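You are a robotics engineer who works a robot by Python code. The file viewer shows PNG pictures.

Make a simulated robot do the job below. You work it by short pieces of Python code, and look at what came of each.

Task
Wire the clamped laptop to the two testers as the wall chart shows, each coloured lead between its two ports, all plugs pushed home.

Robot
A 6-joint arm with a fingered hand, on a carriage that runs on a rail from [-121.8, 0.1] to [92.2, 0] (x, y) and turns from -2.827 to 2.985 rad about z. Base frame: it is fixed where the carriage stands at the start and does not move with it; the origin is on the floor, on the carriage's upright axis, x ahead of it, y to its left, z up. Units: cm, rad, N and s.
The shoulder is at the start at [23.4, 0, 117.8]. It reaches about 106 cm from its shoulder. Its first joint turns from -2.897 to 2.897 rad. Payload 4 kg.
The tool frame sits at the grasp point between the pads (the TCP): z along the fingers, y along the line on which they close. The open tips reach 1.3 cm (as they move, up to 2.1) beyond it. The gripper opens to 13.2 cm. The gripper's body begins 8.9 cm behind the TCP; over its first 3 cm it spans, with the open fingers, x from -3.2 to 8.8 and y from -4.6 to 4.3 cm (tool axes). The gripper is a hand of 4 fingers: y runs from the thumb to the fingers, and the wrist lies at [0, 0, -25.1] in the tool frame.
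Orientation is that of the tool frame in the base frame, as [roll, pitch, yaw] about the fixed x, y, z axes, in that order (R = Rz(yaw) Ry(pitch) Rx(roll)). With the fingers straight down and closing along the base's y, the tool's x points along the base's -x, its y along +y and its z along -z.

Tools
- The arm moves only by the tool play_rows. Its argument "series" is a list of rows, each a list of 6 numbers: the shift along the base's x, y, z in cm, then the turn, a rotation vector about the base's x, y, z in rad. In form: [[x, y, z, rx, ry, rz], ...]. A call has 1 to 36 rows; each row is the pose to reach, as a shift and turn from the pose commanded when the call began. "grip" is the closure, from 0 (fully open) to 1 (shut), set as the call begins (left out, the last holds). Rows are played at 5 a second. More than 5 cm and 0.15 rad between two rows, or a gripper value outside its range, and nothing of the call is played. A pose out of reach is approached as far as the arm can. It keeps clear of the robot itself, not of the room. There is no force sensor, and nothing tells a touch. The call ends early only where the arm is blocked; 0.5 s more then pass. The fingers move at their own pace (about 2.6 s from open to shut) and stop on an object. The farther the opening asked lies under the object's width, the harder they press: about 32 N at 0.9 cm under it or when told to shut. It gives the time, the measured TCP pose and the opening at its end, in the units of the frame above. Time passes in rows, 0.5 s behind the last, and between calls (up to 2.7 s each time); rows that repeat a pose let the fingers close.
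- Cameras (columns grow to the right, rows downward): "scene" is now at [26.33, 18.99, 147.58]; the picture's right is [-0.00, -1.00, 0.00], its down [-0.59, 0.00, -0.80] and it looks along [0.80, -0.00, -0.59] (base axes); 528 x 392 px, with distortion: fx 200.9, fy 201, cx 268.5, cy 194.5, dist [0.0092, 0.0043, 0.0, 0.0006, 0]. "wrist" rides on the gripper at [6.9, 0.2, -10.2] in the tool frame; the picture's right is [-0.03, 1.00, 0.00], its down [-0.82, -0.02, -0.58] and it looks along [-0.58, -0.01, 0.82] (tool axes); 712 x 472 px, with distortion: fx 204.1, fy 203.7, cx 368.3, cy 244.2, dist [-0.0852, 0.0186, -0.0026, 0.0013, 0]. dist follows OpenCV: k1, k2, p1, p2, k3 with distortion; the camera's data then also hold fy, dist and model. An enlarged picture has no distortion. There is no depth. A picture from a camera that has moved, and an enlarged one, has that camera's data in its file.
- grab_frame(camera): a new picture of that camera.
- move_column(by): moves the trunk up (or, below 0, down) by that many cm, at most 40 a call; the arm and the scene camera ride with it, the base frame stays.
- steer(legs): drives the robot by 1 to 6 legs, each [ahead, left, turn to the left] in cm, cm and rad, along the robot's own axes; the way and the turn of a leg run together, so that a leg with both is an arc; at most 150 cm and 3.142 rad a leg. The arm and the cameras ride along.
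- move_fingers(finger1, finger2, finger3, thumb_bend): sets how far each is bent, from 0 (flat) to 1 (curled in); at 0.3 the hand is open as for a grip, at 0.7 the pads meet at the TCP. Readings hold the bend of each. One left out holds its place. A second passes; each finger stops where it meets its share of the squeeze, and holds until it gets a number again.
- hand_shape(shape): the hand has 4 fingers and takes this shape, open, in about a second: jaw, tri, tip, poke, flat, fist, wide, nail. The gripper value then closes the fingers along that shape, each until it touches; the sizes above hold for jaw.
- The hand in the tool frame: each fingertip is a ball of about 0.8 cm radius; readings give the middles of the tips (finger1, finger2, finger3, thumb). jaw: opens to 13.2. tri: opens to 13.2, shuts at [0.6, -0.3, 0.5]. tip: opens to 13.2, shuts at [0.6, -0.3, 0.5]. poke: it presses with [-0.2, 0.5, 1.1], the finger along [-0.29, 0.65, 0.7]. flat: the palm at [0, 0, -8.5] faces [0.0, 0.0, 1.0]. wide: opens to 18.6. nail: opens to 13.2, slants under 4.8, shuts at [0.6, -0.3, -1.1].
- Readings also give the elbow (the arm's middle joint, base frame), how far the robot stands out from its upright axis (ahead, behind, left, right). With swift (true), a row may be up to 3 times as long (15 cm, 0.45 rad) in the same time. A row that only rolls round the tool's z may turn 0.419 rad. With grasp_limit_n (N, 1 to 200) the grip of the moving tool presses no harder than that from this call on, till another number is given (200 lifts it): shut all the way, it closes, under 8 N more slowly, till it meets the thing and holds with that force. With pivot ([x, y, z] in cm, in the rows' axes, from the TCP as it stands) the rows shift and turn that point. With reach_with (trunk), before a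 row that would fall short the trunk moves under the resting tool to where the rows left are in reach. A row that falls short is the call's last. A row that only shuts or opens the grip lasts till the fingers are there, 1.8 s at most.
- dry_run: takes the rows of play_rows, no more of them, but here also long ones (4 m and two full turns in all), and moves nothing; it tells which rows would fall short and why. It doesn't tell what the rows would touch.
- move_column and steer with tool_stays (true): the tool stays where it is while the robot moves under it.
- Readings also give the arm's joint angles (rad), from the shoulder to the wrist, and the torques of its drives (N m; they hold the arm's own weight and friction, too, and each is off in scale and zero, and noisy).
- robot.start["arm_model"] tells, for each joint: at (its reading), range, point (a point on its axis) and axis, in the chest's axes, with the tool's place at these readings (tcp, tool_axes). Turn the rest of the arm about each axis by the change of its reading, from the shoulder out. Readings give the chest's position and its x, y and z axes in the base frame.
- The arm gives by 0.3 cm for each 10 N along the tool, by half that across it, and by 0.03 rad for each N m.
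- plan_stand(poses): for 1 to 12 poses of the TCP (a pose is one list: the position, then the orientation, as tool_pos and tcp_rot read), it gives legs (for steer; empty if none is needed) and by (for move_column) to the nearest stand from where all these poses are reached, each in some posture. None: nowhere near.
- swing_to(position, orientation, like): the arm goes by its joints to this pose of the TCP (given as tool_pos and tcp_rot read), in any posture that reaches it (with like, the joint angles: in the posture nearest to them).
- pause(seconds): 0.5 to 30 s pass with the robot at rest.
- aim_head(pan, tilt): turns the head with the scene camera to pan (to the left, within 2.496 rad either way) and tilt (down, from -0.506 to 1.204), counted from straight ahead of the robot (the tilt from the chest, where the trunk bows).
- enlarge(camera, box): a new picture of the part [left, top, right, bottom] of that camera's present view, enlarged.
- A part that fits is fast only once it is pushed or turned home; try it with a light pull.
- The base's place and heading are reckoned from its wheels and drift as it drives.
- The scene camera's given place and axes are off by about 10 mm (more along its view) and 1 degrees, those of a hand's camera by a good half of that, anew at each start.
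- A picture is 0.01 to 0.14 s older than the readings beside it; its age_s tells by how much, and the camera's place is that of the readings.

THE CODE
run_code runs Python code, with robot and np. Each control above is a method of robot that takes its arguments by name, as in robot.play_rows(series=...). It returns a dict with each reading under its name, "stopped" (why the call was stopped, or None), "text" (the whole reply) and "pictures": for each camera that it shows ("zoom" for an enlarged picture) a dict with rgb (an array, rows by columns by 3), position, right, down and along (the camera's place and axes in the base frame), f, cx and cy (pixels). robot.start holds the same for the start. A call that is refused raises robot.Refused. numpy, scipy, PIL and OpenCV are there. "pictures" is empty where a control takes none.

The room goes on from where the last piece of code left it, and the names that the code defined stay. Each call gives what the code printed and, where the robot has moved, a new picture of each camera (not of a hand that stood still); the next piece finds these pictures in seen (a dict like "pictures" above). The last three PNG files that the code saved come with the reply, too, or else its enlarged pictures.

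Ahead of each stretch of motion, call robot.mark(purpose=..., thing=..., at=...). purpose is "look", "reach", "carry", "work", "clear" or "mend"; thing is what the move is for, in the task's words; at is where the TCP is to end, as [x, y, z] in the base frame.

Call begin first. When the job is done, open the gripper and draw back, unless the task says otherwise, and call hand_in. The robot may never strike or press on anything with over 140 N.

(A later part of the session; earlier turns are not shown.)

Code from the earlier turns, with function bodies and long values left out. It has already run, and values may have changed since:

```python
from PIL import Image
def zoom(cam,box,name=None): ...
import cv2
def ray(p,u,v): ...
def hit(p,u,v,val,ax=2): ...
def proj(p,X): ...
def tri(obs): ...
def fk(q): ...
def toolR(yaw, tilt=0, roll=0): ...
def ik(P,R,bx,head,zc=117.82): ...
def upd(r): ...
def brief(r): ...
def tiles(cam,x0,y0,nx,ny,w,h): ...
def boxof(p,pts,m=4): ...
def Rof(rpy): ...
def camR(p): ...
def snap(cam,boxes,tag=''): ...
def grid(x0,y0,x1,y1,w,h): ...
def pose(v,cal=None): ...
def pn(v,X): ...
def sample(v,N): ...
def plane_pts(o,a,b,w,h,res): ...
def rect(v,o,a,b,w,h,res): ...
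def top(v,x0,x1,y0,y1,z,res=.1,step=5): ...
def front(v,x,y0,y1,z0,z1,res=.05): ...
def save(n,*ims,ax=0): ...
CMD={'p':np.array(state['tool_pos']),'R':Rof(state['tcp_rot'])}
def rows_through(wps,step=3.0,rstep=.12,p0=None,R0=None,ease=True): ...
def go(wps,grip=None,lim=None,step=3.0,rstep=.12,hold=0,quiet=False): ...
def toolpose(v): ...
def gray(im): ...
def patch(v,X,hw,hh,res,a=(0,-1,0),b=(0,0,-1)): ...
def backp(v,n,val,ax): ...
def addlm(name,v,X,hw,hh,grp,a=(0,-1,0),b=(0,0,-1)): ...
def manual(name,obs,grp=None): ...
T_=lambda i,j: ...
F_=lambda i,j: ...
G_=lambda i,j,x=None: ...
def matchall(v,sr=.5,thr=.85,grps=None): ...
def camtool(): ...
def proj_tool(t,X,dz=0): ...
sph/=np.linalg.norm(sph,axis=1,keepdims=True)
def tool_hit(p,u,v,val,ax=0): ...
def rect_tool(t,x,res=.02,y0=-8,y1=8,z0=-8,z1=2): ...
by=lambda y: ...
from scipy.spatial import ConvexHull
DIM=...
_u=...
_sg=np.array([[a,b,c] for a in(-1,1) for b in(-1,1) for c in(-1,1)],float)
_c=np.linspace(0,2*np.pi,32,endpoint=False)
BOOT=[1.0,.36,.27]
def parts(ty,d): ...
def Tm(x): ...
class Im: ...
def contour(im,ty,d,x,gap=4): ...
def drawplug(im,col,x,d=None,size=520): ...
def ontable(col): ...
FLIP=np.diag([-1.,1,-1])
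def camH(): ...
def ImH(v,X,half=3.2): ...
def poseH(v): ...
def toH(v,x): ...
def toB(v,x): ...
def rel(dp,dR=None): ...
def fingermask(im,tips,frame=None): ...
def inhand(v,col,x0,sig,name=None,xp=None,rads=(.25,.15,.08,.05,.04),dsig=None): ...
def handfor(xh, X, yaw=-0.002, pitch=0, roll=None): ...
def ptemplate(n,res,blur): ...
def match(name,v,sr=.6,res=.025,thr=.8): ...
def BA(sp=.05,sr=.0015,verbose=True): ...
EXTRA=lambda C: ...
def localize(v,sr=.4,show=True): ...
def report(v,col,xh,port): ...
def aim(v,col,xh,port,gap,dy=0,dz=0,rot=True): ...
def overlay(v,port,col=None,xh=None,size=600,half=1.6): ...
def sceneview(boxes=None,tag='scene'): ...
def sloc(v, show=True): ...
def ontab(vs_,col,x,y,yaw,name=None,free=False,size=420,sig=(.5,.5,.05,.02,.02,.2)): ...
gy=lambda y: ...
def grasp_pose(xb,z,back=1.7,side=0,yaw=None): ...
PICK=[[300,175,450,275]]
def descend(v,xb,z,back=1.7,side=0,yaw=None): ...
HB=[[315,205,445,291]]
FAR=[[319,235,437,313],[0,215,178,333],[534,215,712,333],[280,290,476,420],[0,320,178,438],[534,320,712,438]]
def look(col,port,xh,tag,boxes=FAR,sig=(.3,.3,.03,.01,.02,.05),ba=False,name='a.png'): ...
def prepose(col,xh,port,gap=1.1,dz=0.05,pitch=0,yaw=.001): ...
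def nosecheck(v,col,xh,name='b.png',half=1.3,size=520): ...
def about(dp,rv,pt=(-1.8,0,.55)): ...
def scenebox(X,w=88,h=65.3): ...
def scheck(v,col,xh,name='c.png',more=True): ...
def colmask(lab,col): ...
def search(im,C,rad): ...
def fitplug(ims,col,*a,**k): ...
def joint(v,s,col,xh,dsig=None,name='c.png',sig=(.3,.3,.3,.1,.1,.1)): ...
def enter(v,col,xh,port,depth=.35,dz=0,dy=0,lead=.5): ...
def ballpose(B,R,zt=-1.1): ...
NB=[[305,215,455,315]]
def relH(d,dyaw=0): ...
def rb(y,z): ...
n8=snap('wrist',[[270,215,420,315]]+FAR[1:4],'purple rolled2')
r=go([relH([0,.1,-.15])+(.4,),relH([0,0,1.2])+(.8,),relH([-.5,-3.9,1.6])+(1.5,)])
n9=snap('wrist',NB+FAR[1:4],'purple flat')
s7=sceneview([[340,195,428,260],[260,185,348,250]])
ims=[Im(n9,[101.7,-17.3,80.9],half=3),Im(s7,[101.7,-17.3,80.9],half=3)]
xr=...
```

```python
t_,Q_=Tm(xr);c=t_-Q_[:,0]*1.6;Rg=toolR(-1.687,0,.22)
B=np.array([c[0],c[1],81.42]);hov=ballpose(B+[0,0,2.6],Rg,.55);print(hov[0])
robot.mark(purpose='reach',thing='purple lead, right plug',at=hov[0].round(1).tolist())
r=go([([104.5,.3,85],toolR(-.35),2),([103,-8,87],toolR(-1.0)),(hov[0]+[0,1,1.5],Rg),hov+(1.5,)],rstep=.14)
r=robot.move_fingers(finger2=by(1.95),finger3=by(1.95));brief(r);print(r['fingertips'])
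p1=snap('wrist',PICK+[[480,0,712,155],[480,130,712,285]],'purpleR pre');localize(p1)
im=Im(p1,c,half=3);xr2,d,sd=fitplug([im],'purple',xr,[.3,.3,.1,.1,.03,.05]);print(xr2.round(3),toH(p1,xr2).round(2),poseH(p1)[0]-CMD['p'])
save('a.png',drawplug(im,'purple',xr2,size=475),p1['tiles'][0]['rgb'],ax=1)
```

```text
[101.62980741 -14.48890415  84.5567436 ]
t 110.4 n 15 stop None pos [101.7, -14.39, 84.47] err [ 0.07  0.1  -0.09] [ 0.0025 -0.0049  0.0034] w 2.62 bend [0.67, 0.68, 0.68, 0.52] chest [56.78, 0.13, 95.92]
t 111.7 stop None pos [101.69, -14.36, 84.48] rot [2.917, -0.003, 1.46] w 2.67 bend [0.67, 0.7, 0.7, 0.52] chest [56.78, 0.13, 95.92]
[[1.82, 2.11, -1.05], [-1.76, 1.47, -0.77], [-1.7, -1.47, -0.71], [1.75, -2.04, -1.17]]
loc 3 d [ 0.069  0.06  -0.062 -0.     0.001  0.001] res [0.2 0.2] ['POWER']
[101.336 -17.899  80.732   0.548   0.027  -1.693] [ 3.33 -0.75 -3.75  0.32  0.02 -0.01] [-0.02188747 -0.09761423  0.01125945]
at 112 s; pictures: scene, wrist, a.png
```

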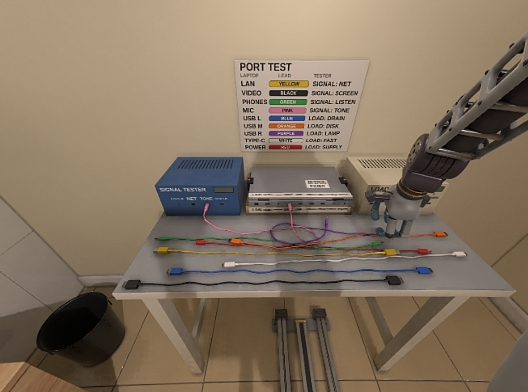

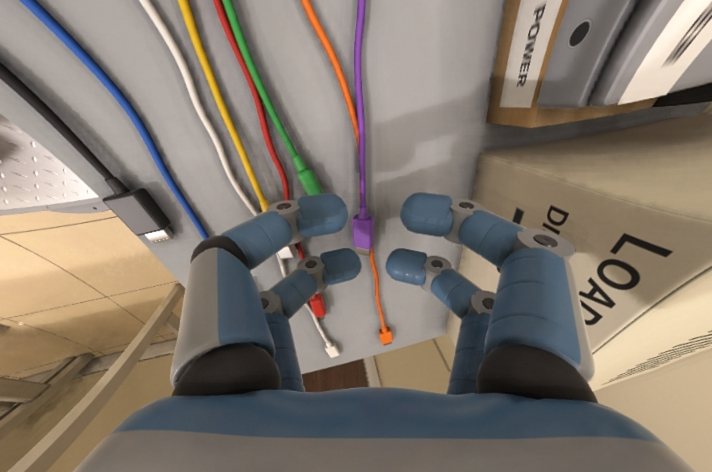

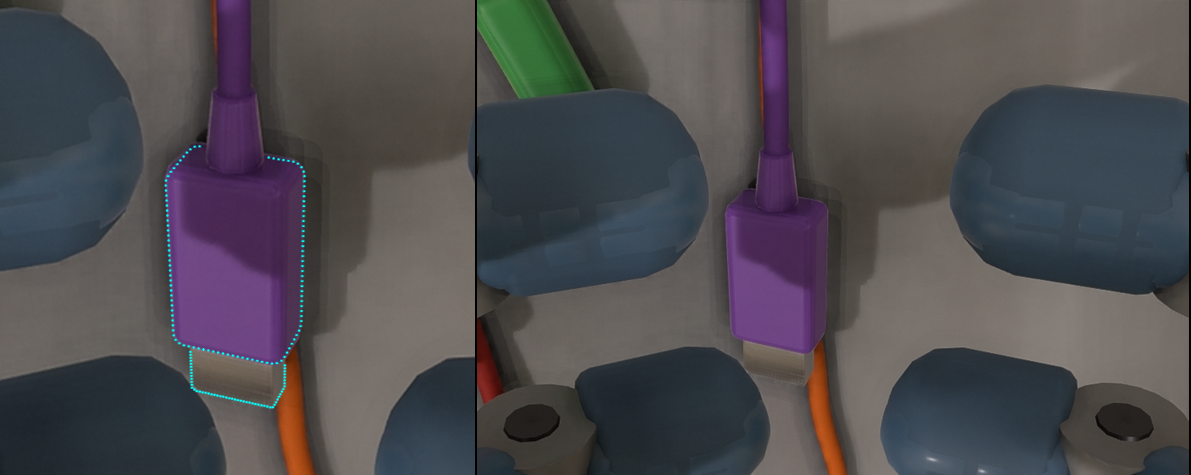

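```python
r=robot.pause(seconds=.5);brief(r);print(r['fingertips'],r['shape'])
```

```text
t 112.2 stop None pos [101.69, -14.36, 84.48] rot [2.917, -0.003, 1.46] w 2.67 bend [0.67, 0.71, 0.71, 0.52] chest [56.78, 0.13, 95.92]
[[1.82, 2.11, -1.05], [-1.73, 1.19, -0.58], [-1.81, -1.19, -0.55], [1.75, -2.04, -1.17]] fingers
at 112 s; pictures: scene, wrist
```

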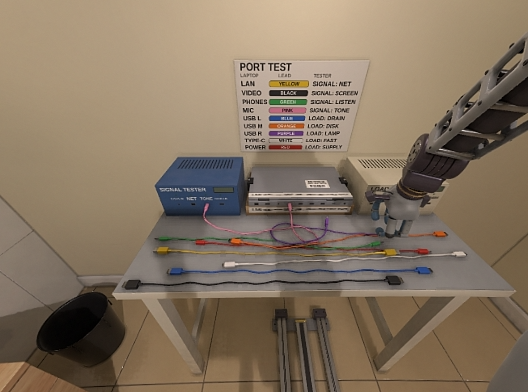

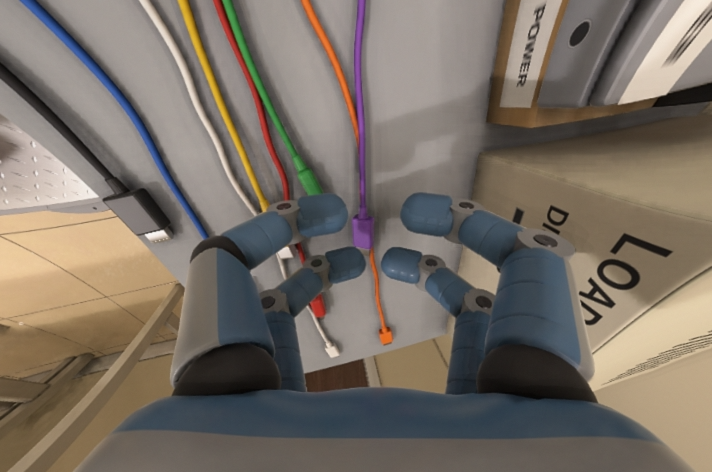

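```python
r=robot.pause(seconds=1.5);brief(r);print(r['fingertips'],r['shape'])
```

```text
t 113.7 stop None pos [101.69, -14.36, 84.48] rot [2.917, -0.003, 1.46] w 2.67 bend [0.67, 0.71, 0.7, 0.51] chest [56.78, 0.13, 95.92]
[[1.82, 2.11, -1.05], [-1.79, 1.09, -0.16], [-1.8, -1.16, -0.01], [1.75, -2.04, -1.17]] fingers
at 114 s; pictures: scene, wrist
```

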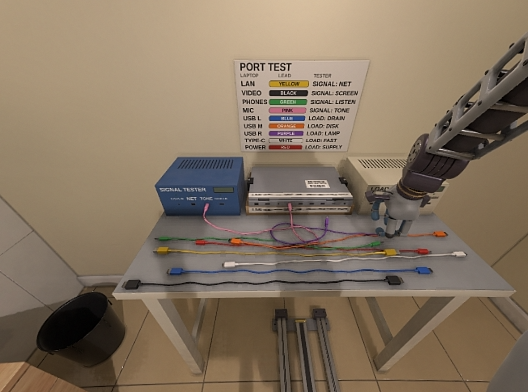

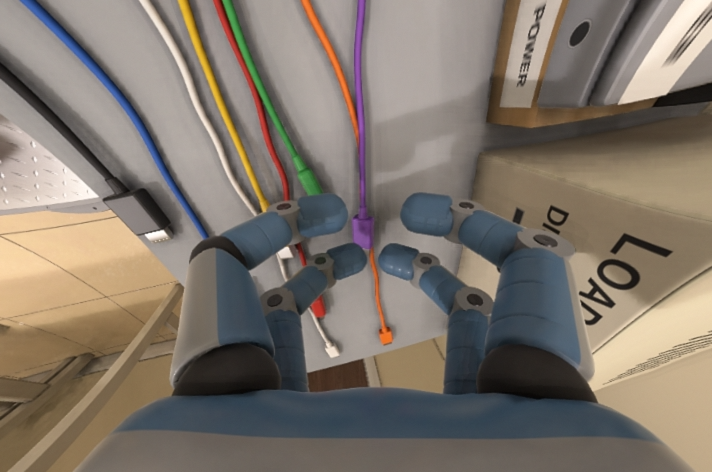

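```python
r=go([rel([-.05,-.03,-.6])],lim=12);print(r['fingertips'])
r=robot.move_fingers(finger2=by(1.95),finger3=by(1.95));brief(r);print(r['fingertips'])
```

```text
t 114.5 n 1 stop None pos [101.63, -14.71, 83.93] err [ 0.05 -0.19 -0.03] [ 0.0025 -0.0049  0.0034] w 2.69 bend [0.67, 0.67, 0.66, 0.51] chest [56.78, 0.13, 95.92]
[[1.82, 2.11, -1.05], [-1.82, 1.47, 0.24], [-1.81, -1.67, 0.29], [1.75, -2.04, -1.17]]
t 115.5 stop None pos [101.64, -14.71, 83.94] rot [2.917, -0.003, 1.46] w 2.7 bend [0.67, 0.63, 0.63, 0.44] chest [56.78, 0.13, 95.92]
[[1.82, 2.11, -1.05], [-1.8, 1.89, 0.53], [-1.8, -1.91, 0.52], [1.75, -2.04, -1.17]]
at 115 s; pictures: scene, wrist
```

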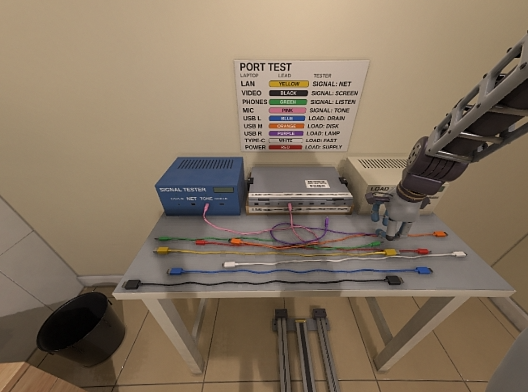

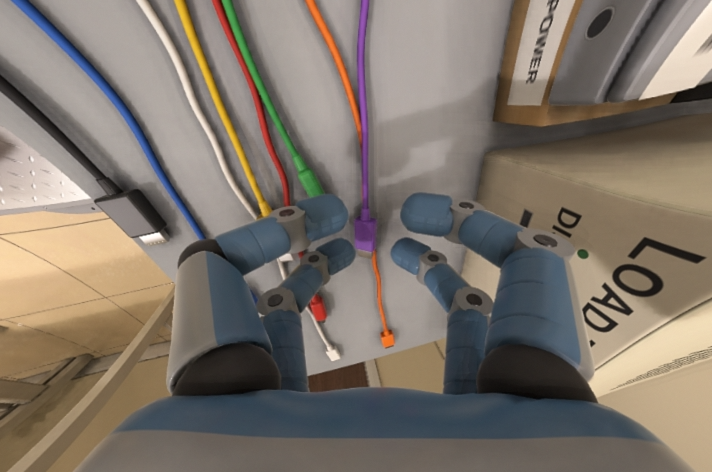

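```python
t_,Q_=Tm(xr2);c=t_-Q_[:,0]*1.7
w=ballpose([c[0],c[1]+.1,81.28],Rg,.55)
r=go([w],step=.8);print(r['joint torques'],r['fingertips'])
r=robot.move_fingers(finger2=.7,finger3=.7);brief(r);print(r['joint torques'],r['fingertips'])
g1=snap('wrist',HB,'purpleR grip')
x0=toH(g1,xr2);print(x0.round(2));xh=inhand(g1,'purple',x0,[.3,.3,.2,.3,.05,.1],'b.png',rads=(.4,.25,.15,.08,.05,.04))
save('a.png',g1['tiles'][0]['rgb'])
```

```text
t 116.4 n 3 stop None pos [101.52, -14.25, 81.87] err [-0.11  0.06  0.05] [ 0.0028 -0.0019  0.0044] w 2.7 bend [0.67, 0.63, 0.63, 0.44] chest [56.78, 0.13, 95.92]
[-1.26, -15.68, 0.2, -4.93, 0.02, -0.36, -0.04] [[1.82, 2.11, -1.05], [-1.8, 1.89, 0.53], [-1.8, -1.91, 0.52], [1.75, -2.04, -1.17]]
t 117.6 stop None pos [101.53, -14.26, 81.91] rot [2.918, -0.002, 1.457] w 2.7 bend [0.67, 0.66, 0.65, 0.44] chest [56.77, 0.13, 95.92]
[-1.1, -15.44, -0.11, -5.56, -0.05, -0.46, -0.04] [[1.82, 2.11, -1.05], [-1.84, 1.25, 0.73], [-1.83, -1.53, 0.67], [1.75, -2.04, -1.17]]
[ 3.48  0.03 -1.42  0.32  0.02 -0.01]
purple in hand [ 3.438  0.06  -1.194  0.329  0.05   0.023] sd [0.033 0.004 0.036 0.01  0.007 0.004] tip [ 4.342  0.081 -1.239]
at 118 s; pictures: scene, wrist, b.png, a.png
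```

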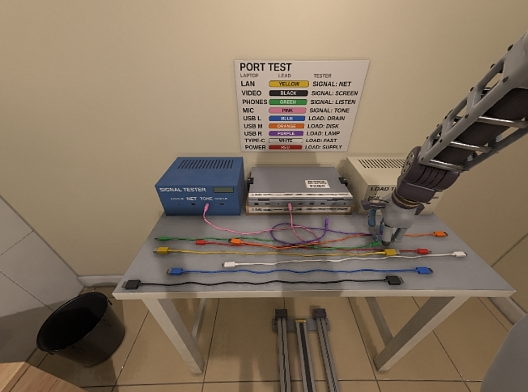

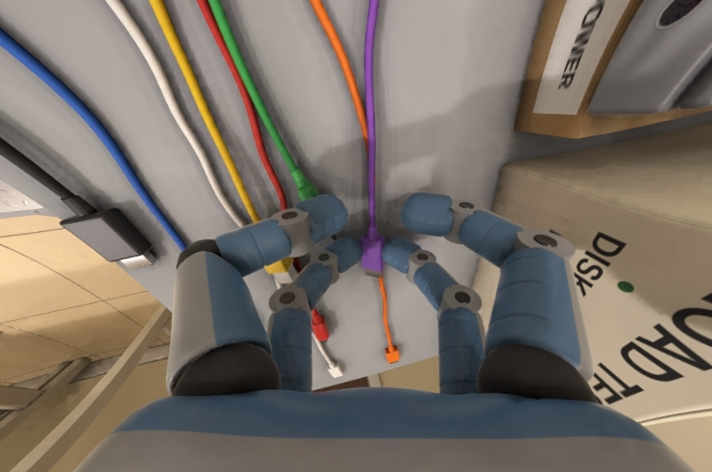

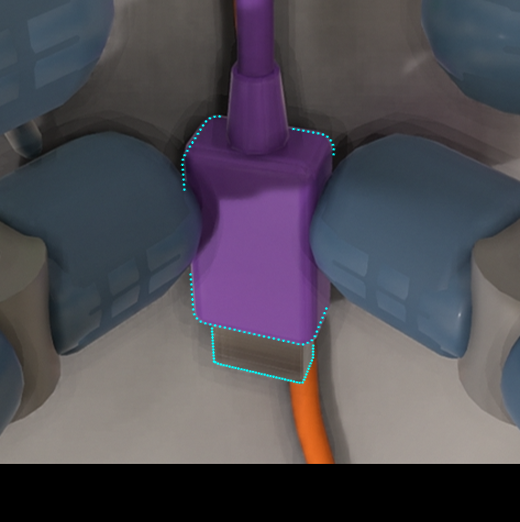

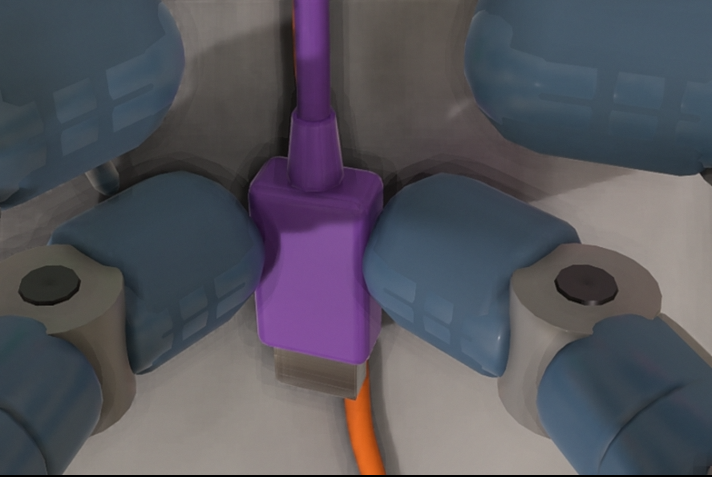

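```python
robot.mark(purpose='carry',thing='purple lead, right plug, to LAMP',at=[104.5,-27,84])
r=go([rel([0,0,.9])+(.6,),([102.6,-16.5,83.8],toolR(-1.6,0,.1),1.2),([104.3,-26,83.6],toolR(-1.5,0,-.12),1.6)]);print(r['fingertips'])
g2=snap('wrist',HB,'purpleR pulled');xh=inhand(g2,'purple',xh,[.3,.3,.2,.3,.1,.1],'b.png',rads=(.4,.25,.15,.08,.05,.04))
s8=sceneview(grid(215,185,400,265,88,65.3));sloc(s8)
save('a.png',top(s8,92,113,-25,32,80.6,.045,2))
```

```text
t 120.5 n 12 stop None pos [104.31, -26.01, 83.58] err [ 0.01 -0.01 -0.02] [ 0.0022 -0.0023  0.0044] w 2.6 bend [0.68, 0.68, 0.67, 0.44] chest [56.77, 0.12, 95.92]
[[1.77, 2.03, -1.12], [-1.82, 1.06, 0.67], [-1.82, -1.07, 0.65], [1.75, -2.04, -1.17]]
purple in hand [ 3.428 -0.098 -1.4    0.559  0.019  0.02 ] sd [0.027 0.005 0.032 0.01  0.006 0.003] tip [ 4.332 -0.08  -1.417] 
loc 60 d [-0.037  0.014  0.034  0.     0.001  0.   ] res [0.3 0.7] ['SCREEN', 'LAN', 'VIDEO', 'PHONES', 'USBL', 'USBM', 'USBR', 'TYPEC', 'POWER', 'DISK', 'SUPPLY']
at 121 s; pictures: scene, wrist, b.png, a.png
```

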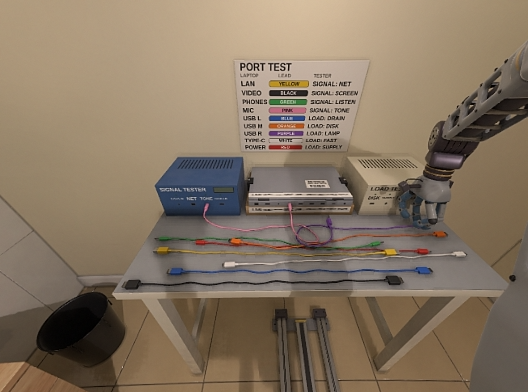

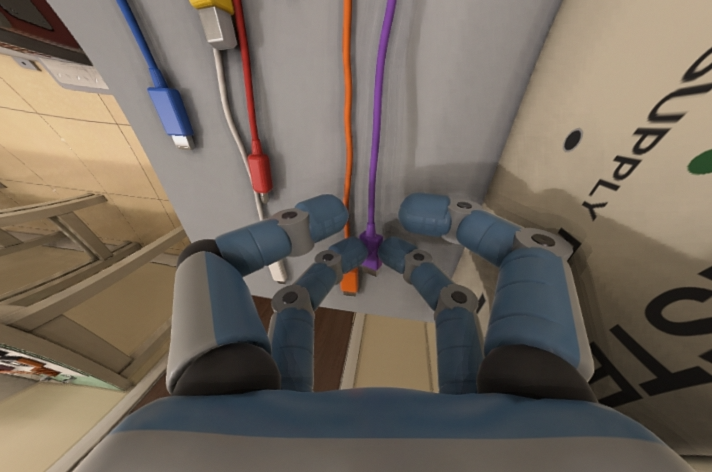

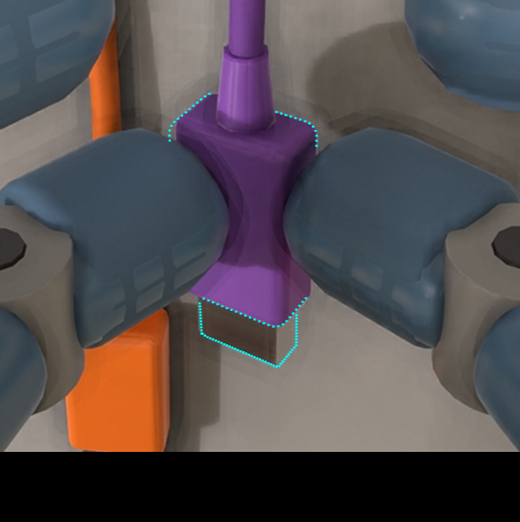

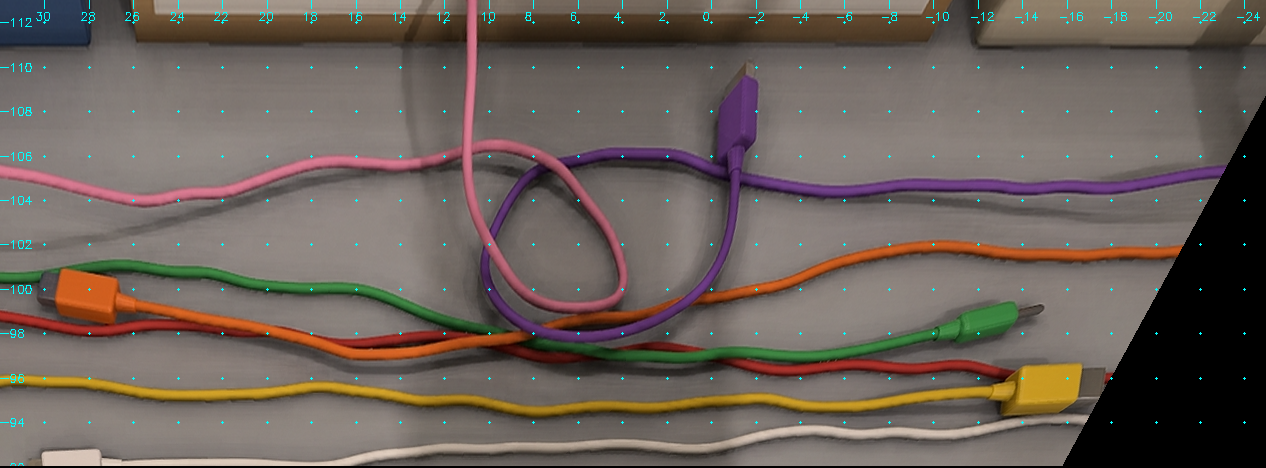

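```python
robot.mark(purpose='mend',thing='purple lead, right plug',at=[104.5,-25,82.2])
r=go([([104.55,-25.3,82.2],toolR(-1.53,0,-.08))],step=.8);print(r['joint torques'],r['fingertips'])
r=robot.move_fingers(finger2=by(1.85),finger3=by(1.85));brief(r);print(r['fingertips'])
g3=snap('wrist',[[305,205,455,305],[480,60,712,215]],'purpleR down');localize(g3);save('a.png',g3['tiles'][0]['rgb'])
xh=inhand(g3,'purple',[3.4,0,-1.55,.08,0,0],[.4,.4,.2,.3,.05,.1],'b.png',rads=(.6,.4,.25,.15,.08,.05,.04));print(toB(g3,xh).round(3))
```

```text
t 121.4 n 2 stop None pos [104.26, -25.31, 82.25] err [-0.29 -0.01  0.05] [-0.      0.0006  0.0034] w 2.63 bend [0.68, 0.68, 0.67, 0.44] chest [56.78, 0.13, 95.92]
[-1.54, -21.56, 0.12, -7.02, 0.0, -0.14, -0.04] [[1.81, 2.08, -1.09], [-1.82, 1.06, 0.67], [-1.82, -1.07, 0.65], [1.75, -2.04, -1.17]]
t 122.2 stop None pos [104.25, -25.32, 82.27] rot [-3.061, 0.0, 1.616] w 2.63 bend [0.68, 0.64, 0.64, 0.44] chest [56.78, 0.13, 95.92]
[[1.81, 2.08, -1.09], [-1.85, 1.81, 0.64], [-1.88, -1.86, 0.77], [1.75, -2.04, -1.17]]
loc 1 d [ 0.023 -0.011 -0.031  0.     0.    -0.   ] res [0. 0.] ['SUPPLY']
purple in hand [ 3.427  0.235 -1.861  0.076  0.042  0.007] sd [0.025 0.005 0.029 0.01  0.006 0.002] tip [ 4.331  0.241 -1.899] 
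[104.562 -28.783  80.643  -0.004   0.041  -1.522]
at 122 s; pictures: scene, wrist, a.png, b.png
```

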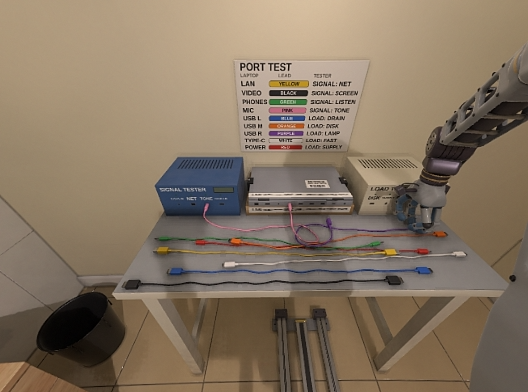

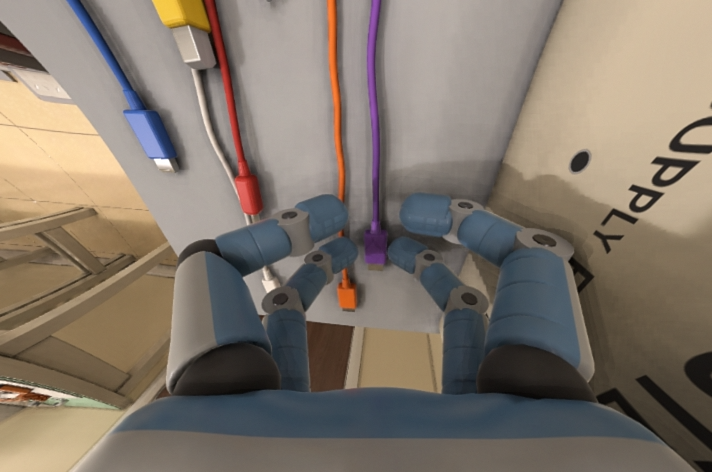

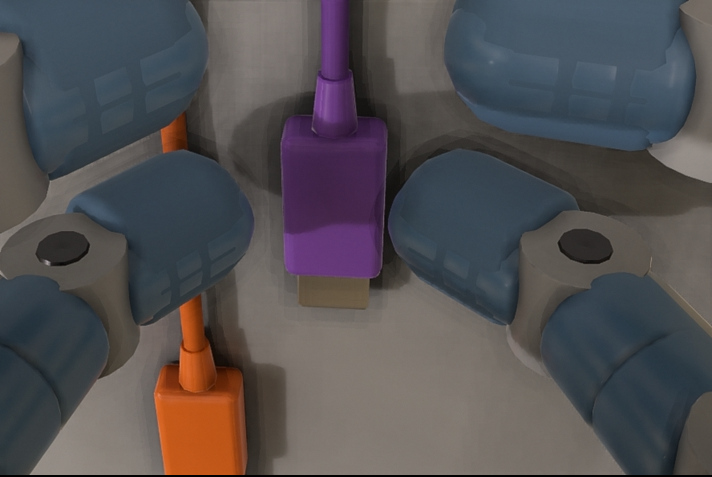

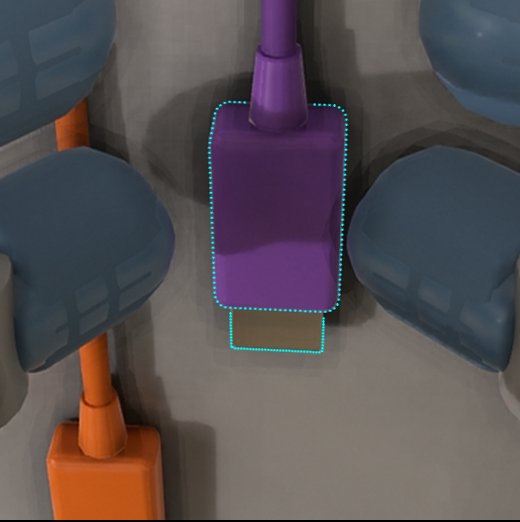

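```python
xb=toB(g3,xh);xb[3:5]=0
ims=[Im(g3,xb[:3]+[0,.7,0],half=3.2)]
s9=sceneview([scenebox(xb[:3])]);sloc(s9)
xx,d,sd=fitplug(ims,'purple',xb,[.3,.3,.03,.002,.002,.1],[.1,.05,.1,.05,.05,.03,.02]);print(xx.round(3),d.round(3))
xb=xx
r=go([([104.42,-25.35,82.4],toolR(-1.522))],grip=1-2.2/13.19,lim=10,hold=5);print(r['fingertips'],r['shape'])
g4=snap('wrist',[[305,205,455,305],[480,60,712,215]],'purpleR nail');localize(g4);save('a.png',g4['tiles'][0]['rgb'])
print(toH(g4,xb).round(2),poseH(g4)[0]-CMD['p'])
```

```text
loc 3 d [-0.003  0.001  0.002 -0.    -0.     0.   ] res [0.2 0.2] ['SUPPLY']
[104.562 -28.819  80.641  -0.      0.     -1.52 ] [2.604 1.582 0.972 0.202 0.847 1.181 0.446]
t 123.9 n 6 stop None pos [104.29, -25.42, 82.42] err [-0.13 -0.07  0.02] [-0.004   0.0004 -0.0026] w 2.2 bend [0.7, 0.7, 0.7, 0.53] chest [56.78, 0.13, 95.92]
[[1.83, 1.7, -1.25], [-1.84, 1.63, -1.25], [-1.82, -1.64, -1.27], [1.79, -1.85, -1.08]] nail
loc 1 d [ 0.02  -0.041 -0.042  0.     0.    -0.   ] res [0.1 0.1] ['SUPPLY']
[ 3.37  0.12 -1.96 -0.    0.    0.01] [-0.12601109 -0.09996595  0.18298824]
at 124 s; pictures: scene, wrist, a.png
```

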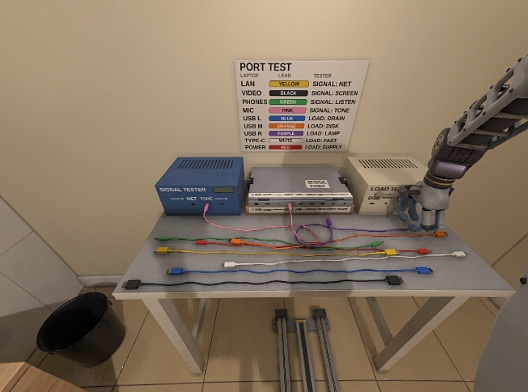

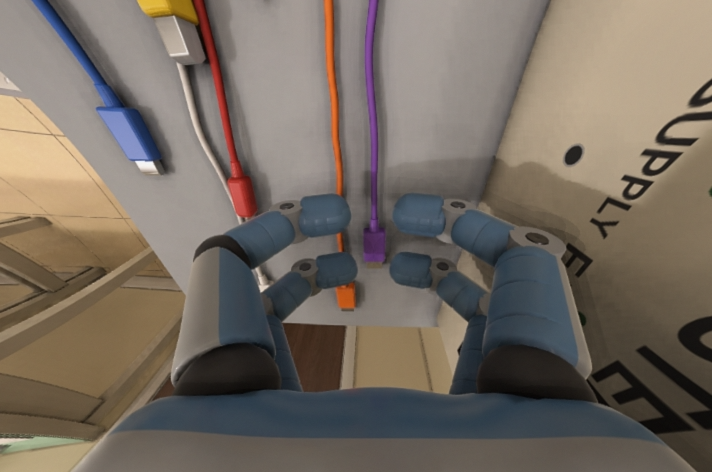

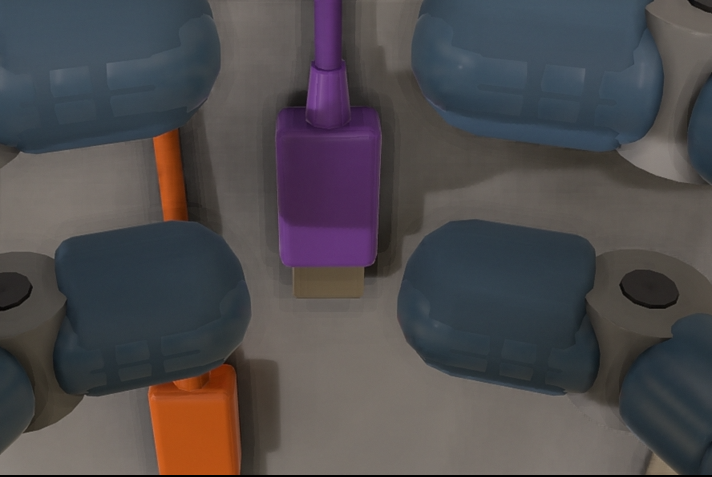

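```python
CH={'usb':(.12,.11),'c':(.08,.06),'lan':(.12,.11),'hdmi':(.12,.11)}
def parts(ty,d):
    L,W,H,r,n,w,h=d
    body=(np.array([-L/2,0,0])+_sg[:,None,:]*((np.array([L,W,H])/2-r)+r*_u)[None]).reshape(-1,3)
    ring=lambda x,ry,rz:np.c_[np.full(32,x),ry*np.cos(_c),rz*np.sin(_c)]
    if ty=='audio': nose=np.r_[ring(0,w/2,w/2),ring(n-.18,w/2,w/2),ring(n-.06,w*.36,w*.36),ring(n,w*.18,w*.18)]
    elif ty=='dc': nose=np.r_[ring(0,w/2,w/2),ring(n-.13,w/2,w/2),ring(n,w/2-.11,w/2-.11)]
    else:
        rc=lambda x,a,b:np.array([[x,s*a,t*b] for s in(-1,1) for t in(-1,1)]);c,e=CH[ty]
        nose=np.r_[rc(0,w/2,h/2),rc(n-c,w/2,h/2),rc(n,w/2-e,h/2-e)]
    boot=np.r_[ring(-L,BOOT[1],BOOT[1]),ring(-L-BOOT[0],BOOT[2],BOOT[2])]
    return [body,nose,boot]
DIM['usb']=[2.605,1.58,.975,.2,.9,1.19,.45]
gw=lambda w:1-w/13.19
r=go([relH([-.2,.14,-1.4])+(1.0,),relH([-.2,.14,-2.68])+(.65,)],grip=gw(1.95));print(r['joint torques'],r['fingertips'])
r=go([rel([0,0,0])],grip=1.0,lim=9,hold=3);print(r['joint torques'],r['fingertips'])
NH=[[312,222,442,308]]
g5=snap('wrist',NH+[[480,60,712,215]],'purpleR nailgrip');localize(g5);save('a.png',g5['tiles'][0]['rgb'])
def fingermask(im,tips,frame=None):
    im.ex=[]
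    for c in (tips[1],tips[2]):
        nail=c[2]<-.4;c=FLIP@np.array(c);sg=np.sign(c[1]-(tips[1][1]+tips[2][1])/2)
        P=np.r_[c+sph[:600]*[1.05,.85,.85],c+np.array([0,2*sg,.8] if nail else [0,1.5*sg,1.6])+sph[:600]*[1.05,.85,.85]]
        if frame is not None: P=P@frame[1].T+frame[0]
        u=im.pr(P);im.ex.append(u[ConvexHull(u).vertices].astype(np.float32))
x0=toH(g5,xb);print(x0.round(2));xh=inhand(g5,'purple',x0,[.3,.3,.2,.1,.05,.1],'b.png',rads=(.4,.25,.15,.08,.05,.04))
```

```text
t 125.0 n 4 stop None pos [104.33, -24.96, 80.0] err [-0.22  0.18  0.28] [-0.004   0.0004 -0.0026] w 2.02 bend [0.7, 0.7, 0.7, 0.54] chest [56.76, 0.14, 95.93]
[-0.59, -18.63, 0.21, -5.75, 0.01, -0.5, -0.09] [[1.79, 1.83, -1.08], [-1.8, 1.71, -1.09], [-1.81, -1.8, -1.0], [1.84, -1.82, -1.05]]
t 126.4 n 4 stop None pos [104.38, -24.98, 79.99] err [-0.17  0.16  0.27] [-0.004   0.0004 -0.0026] w 0.38 bend [0.75, 0.71, 0.71, 0.61] chest [56.77, 0.13, 95.93]
[-0.36, -19.25, 0.03, -5.21, 0.07, -0.14, -0.13] [[1.76, 0.59, -0.85], [-1.88, 1.53, -0.92], [-1.84, -1.51, -1.11], [1.78, -0.93, -0.93]]
loc 1 d [ 0.037  0.039 -0.043 -0.     0.001  0.   ] res [0.1 0.1] ['SUPPLY']
[ 3.71 -0.    0.65 -0.    0.    0.01]
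purple in hand [ 3.764  0.104  0.694 -0.046 -0.026  0.049] sd [0.02  0.003 0.018 0.007 0.004 0.002] tip [4.662 0.148 0.717]
at 127 s; pictures: scene, wrist, a.png, b.png
```

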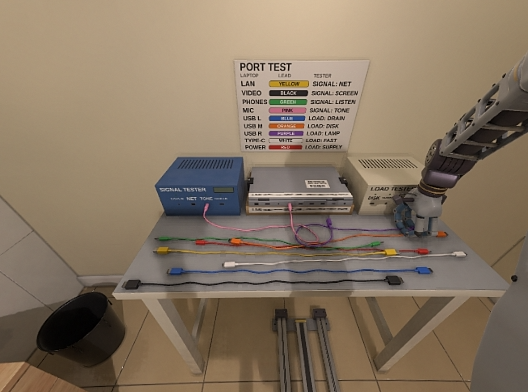

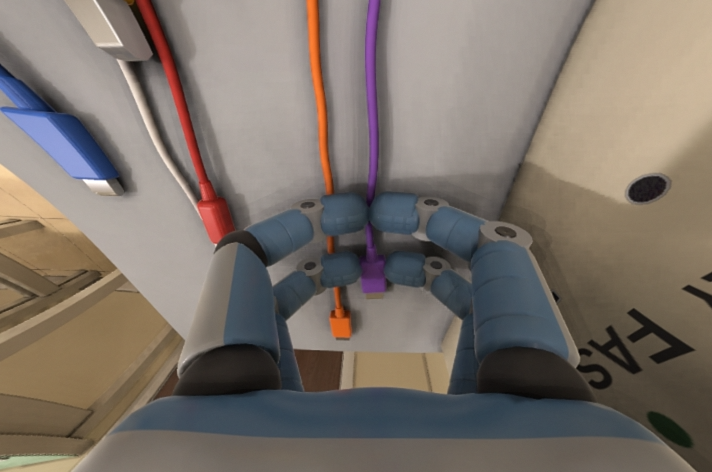

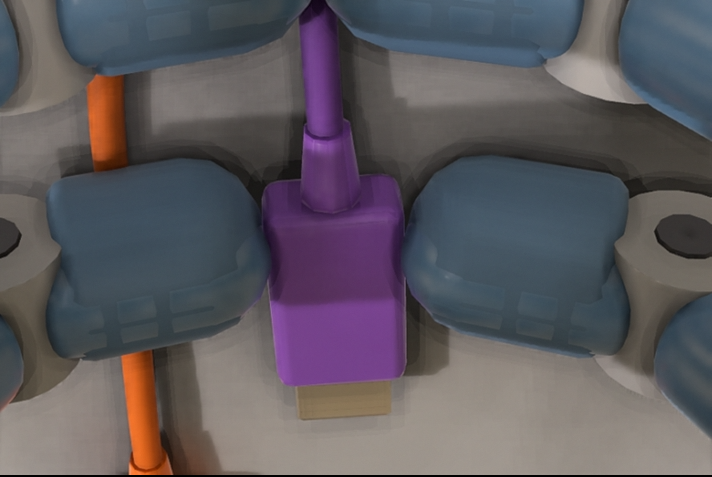

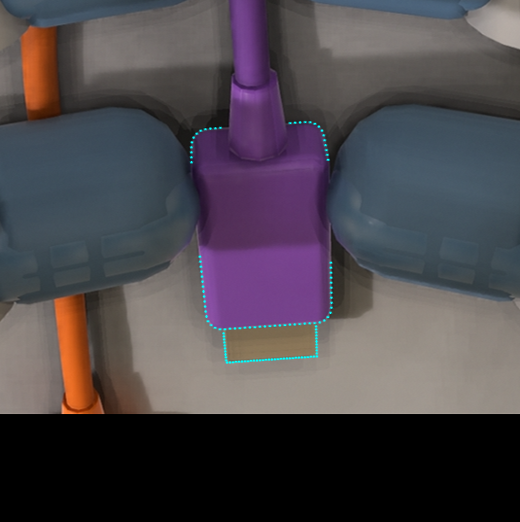

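```python
robot.mark(purpose='carry',thing='purple lead, right plug, to LAMP',at=[105.4,-29.1,84.6])
r=go([rel([0,0,.8])+(.8,),rel([-.3,-.3,2.6])+(.9,)]);print(r['fingertips'])
g6=snap('wrist',NH,'purpleR lifted');save('a.png',g6['tiles'][0]['rgb'])
xh=inhand(g6,'purple',xh,[.3,.3,.2,.1,.05,.1],'b.png')
```

```text
t 128.2 n 4 stop None pos [103.97, -25.36, 82.33] err [-0.28  0.08  0.01] [-0.004   0.0004 -0.0026] w 0.43 bend [0.76, 0.72, 0.72, 0.6] chest [56.78, 0.13, 95.92]
[[1.74, 0.48, -1.05], [-1.75, 1.3, -1.06], [-1.79, -1.38, -1.13], [1.8, -0.94, -1.13]]
purple in hand [ 3.811  0.042  0.767 -0.011 -0.025  0.043] sd [0.022 0.003 0.019 0.007 0.004 0.003] tip [4.71  0.081 0.79 ]
at 128 s; pictures: scene, wrist, a.png, b.png
```

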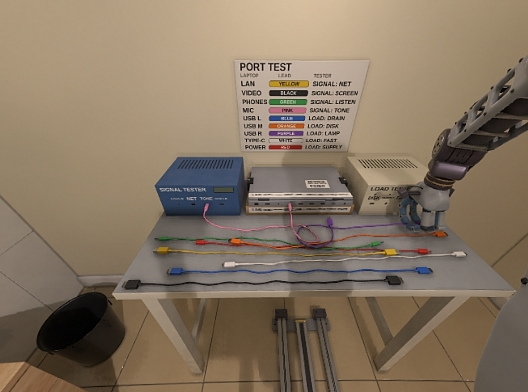

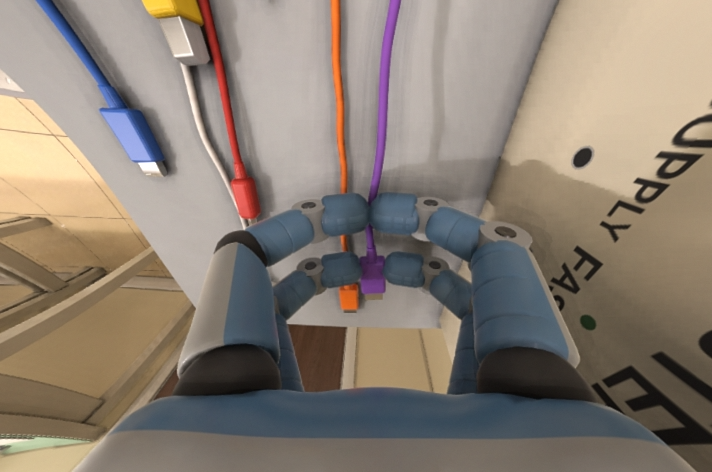

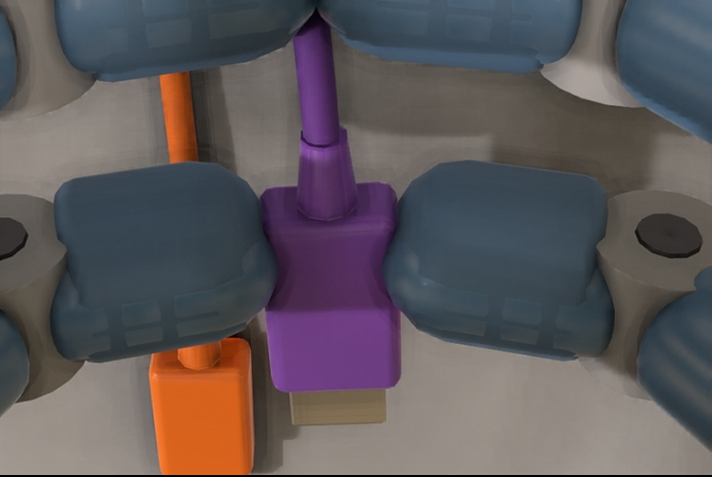

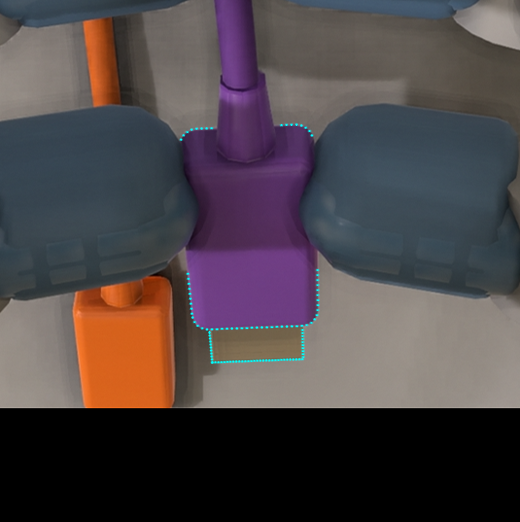

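```python
pe,Re=prepose('purple',xh,'LAMP',gap=.9,dz=0);print(pe)
r=go([([103,-27,84],toolR(-1.2),1.5),([102.5,-29,85],toolR(-.5),2),(pe+[-1.8,0,.05],Re,1.5),(pe,Re,.9)],rstep=.13);print(r['fingertips'])
NF=[[312,235,442,321],[0,215,178,333],[534,215,712,333],[280,300,476,400],[0,320,178,438],[534,320,712,438]]
v,xh=look('purple','LAMP',xh,'pre',NF,sig=(.3,.3,.2,.1,.05,.1),ba=1)
nosecheck(v,'purple',xh)
s=scheck(v,'purple',xh)
```

```text
[105.70410942 -29.0206657   84.57643692]
t 132.4 n 16 stop None pos [105.63, -29.07, 84.59] err [-0.07 -0.05  0.01] [-0.0002  0.0043 -0.0011] w 0.42 bend [0.76, 0.72, 0.72, 0.6] chest [56.78, 0.13, 95.92]
[[1.74, 0.48, -1.05], [-1.75, 1.3, -1.06], [-1.79, -1.38, -1.13], [1.8, -0.94, -1.13]]
loc 16 d [ 0.046  0.066  0.006  0.     0.    -0.   ] res [0.5 1. ] ['POWER', 'LAMP', 'DRAIN']
purple in hand [ 3.841  0.053  0.726 -0.01  -0.028  0.043] sd [0.023 0.003 0.02  0.008 0.004 0.004] tip [4.74  0.092 0.751] 
tip-port [-0.871  0.004  0.039] front-port [-1.771  0.005  0.037] rpy [ 0.001 -0.002 -0.001]
hand-cmd [-0.02 -0.01  0.06]
Traceback (most recent call last):
  File "code94", line 7, in <module>
    s=scheck(v,'purple',xh)
  File "code68", line 5, in scheck
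    xb=toB(v,xh);b=scenebox(xb[:3]);s=snap('scene',[b]+([[b[0]+70,b[1]-8,b[2]+70,b[3]-8],[b[0]-70,b[1]-8,b[2]-70,b[3]-8]] if more else []),'scene');localize(s,.5)
                                      ~~~~^^^^^^^^^^^^^^^^^^^^^^^^^^^^^^^^^^^^^^^^^^^^^^^^^^^^^^^^^^^^^^^^^^^^^^^^^^^^^^^^^^^^^^^^^^^^^^^^^^^^^^^^^
  File "code12", line 10, in snap
    ps=[zoom(cam,b) for b in boxes]
        ~~~~^^^^^^^
  File "code2", line 3, in zoom
    r=robot.enlarge(camera=cam,box=[float(b) for b in box]); p=r['pictures']['zoom']
Refused: 535.317806253299 is not a number from 0 to 528
at 132 s; pictures: scene, wrist, a.png, b.png
```

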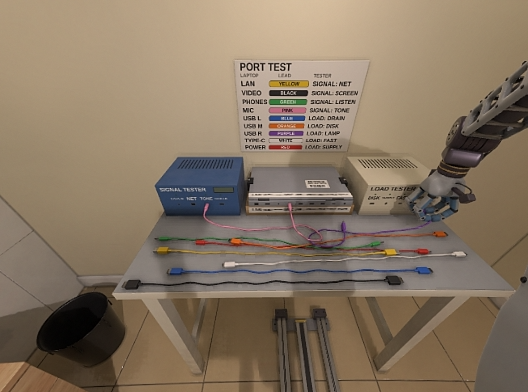

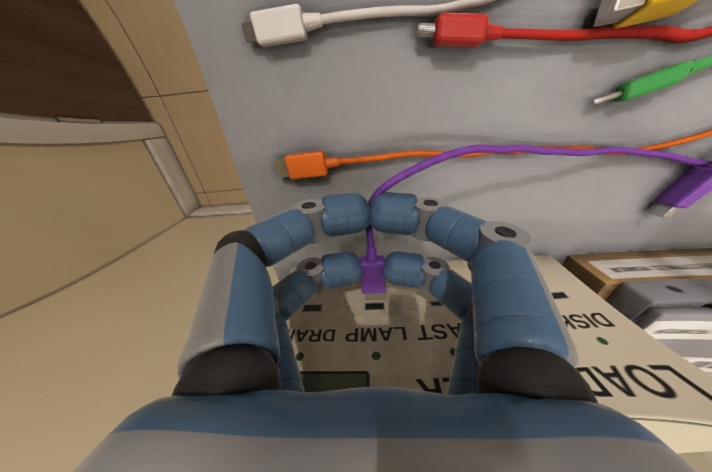

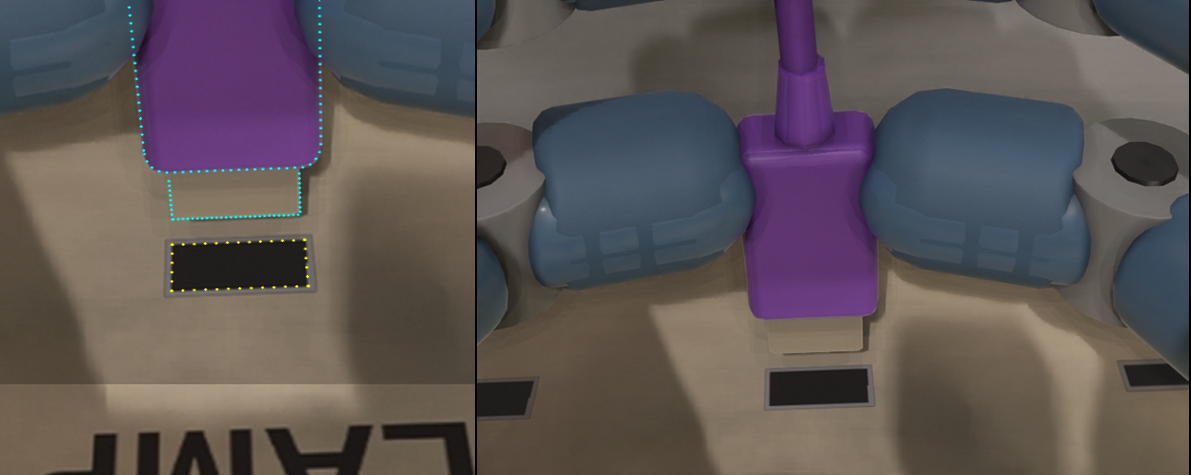

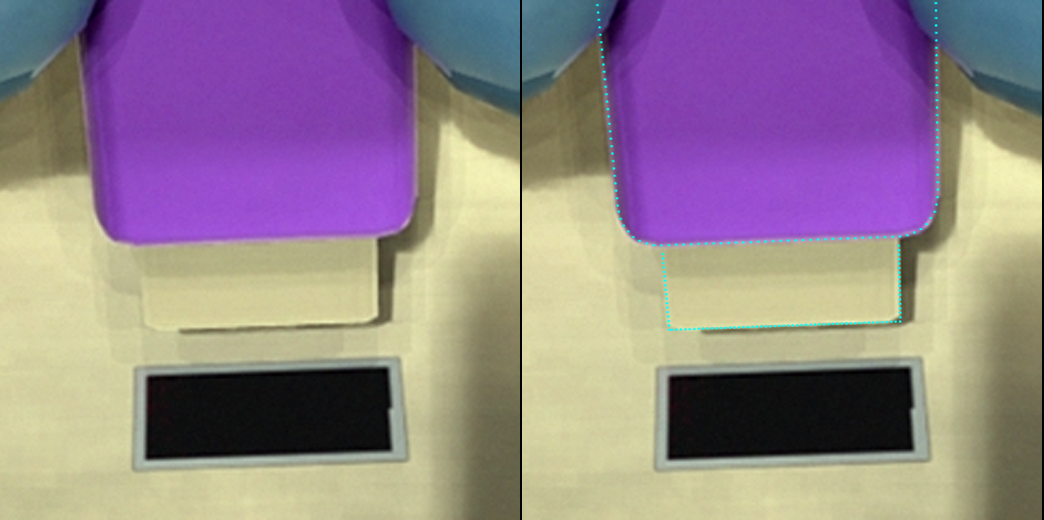

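```python
def clipb(b,W=528,H=392):
    dx=max(0,-b[0])-max(0,b[2]-W);dy=max(0,-b[1])-max(0,b[3]-H);return [b[0]+dx,b[1]+dy,b[2]+dx,b[3]+dy]
def scheck(v,col,xh,name='c.png'):
    xb=toB(v,xh);b=scenebox(xb[:3]);bs=[b,[b[0]-70,b[1]-8,b[2]-70,b[3]-8]]+([[b[0]+70,b[1]-8,b[2]+70,b[3]-8]] if b[2]<420 else [])
    s=snap('scene',[clipb(q) for q in bs],'scene');localize(s,.5,show=False)
    im=Im(s,xb[:3]-[.8,0,0],half=2.8);save(name,cv2.resize(im.rgb,(520,520),interpolation=cv2.INTER_CUBIC),drawplug(im,col,xb),ax=1);return s
s=scheck(v,'purple',xh)
h,d=joint(v,s,'purple',xh,dsig=[.03,.04,.05,.03,.03,.03,.02],name='b.png');report(v,'purple',h,'LAMP')
Image.fromarray(s['tiles'][1]['rgb']).save('a.png')
```

```text
joint [ 3.854  0.052  0.718 -0.01  -0.033  0.042] sd [0.02  0.004 0.023 0.008 0.01  0.004] [2.603 1.585 0.956 0.191 0.895 1.197 0.45 ]
tip-port [-0.858  0.001  0.034] front-port [-1.758  0.003  0.029] rpy [-0.    -0.006 -0.002]
at 132 s; pictures: c.png, b.png, a.png
```

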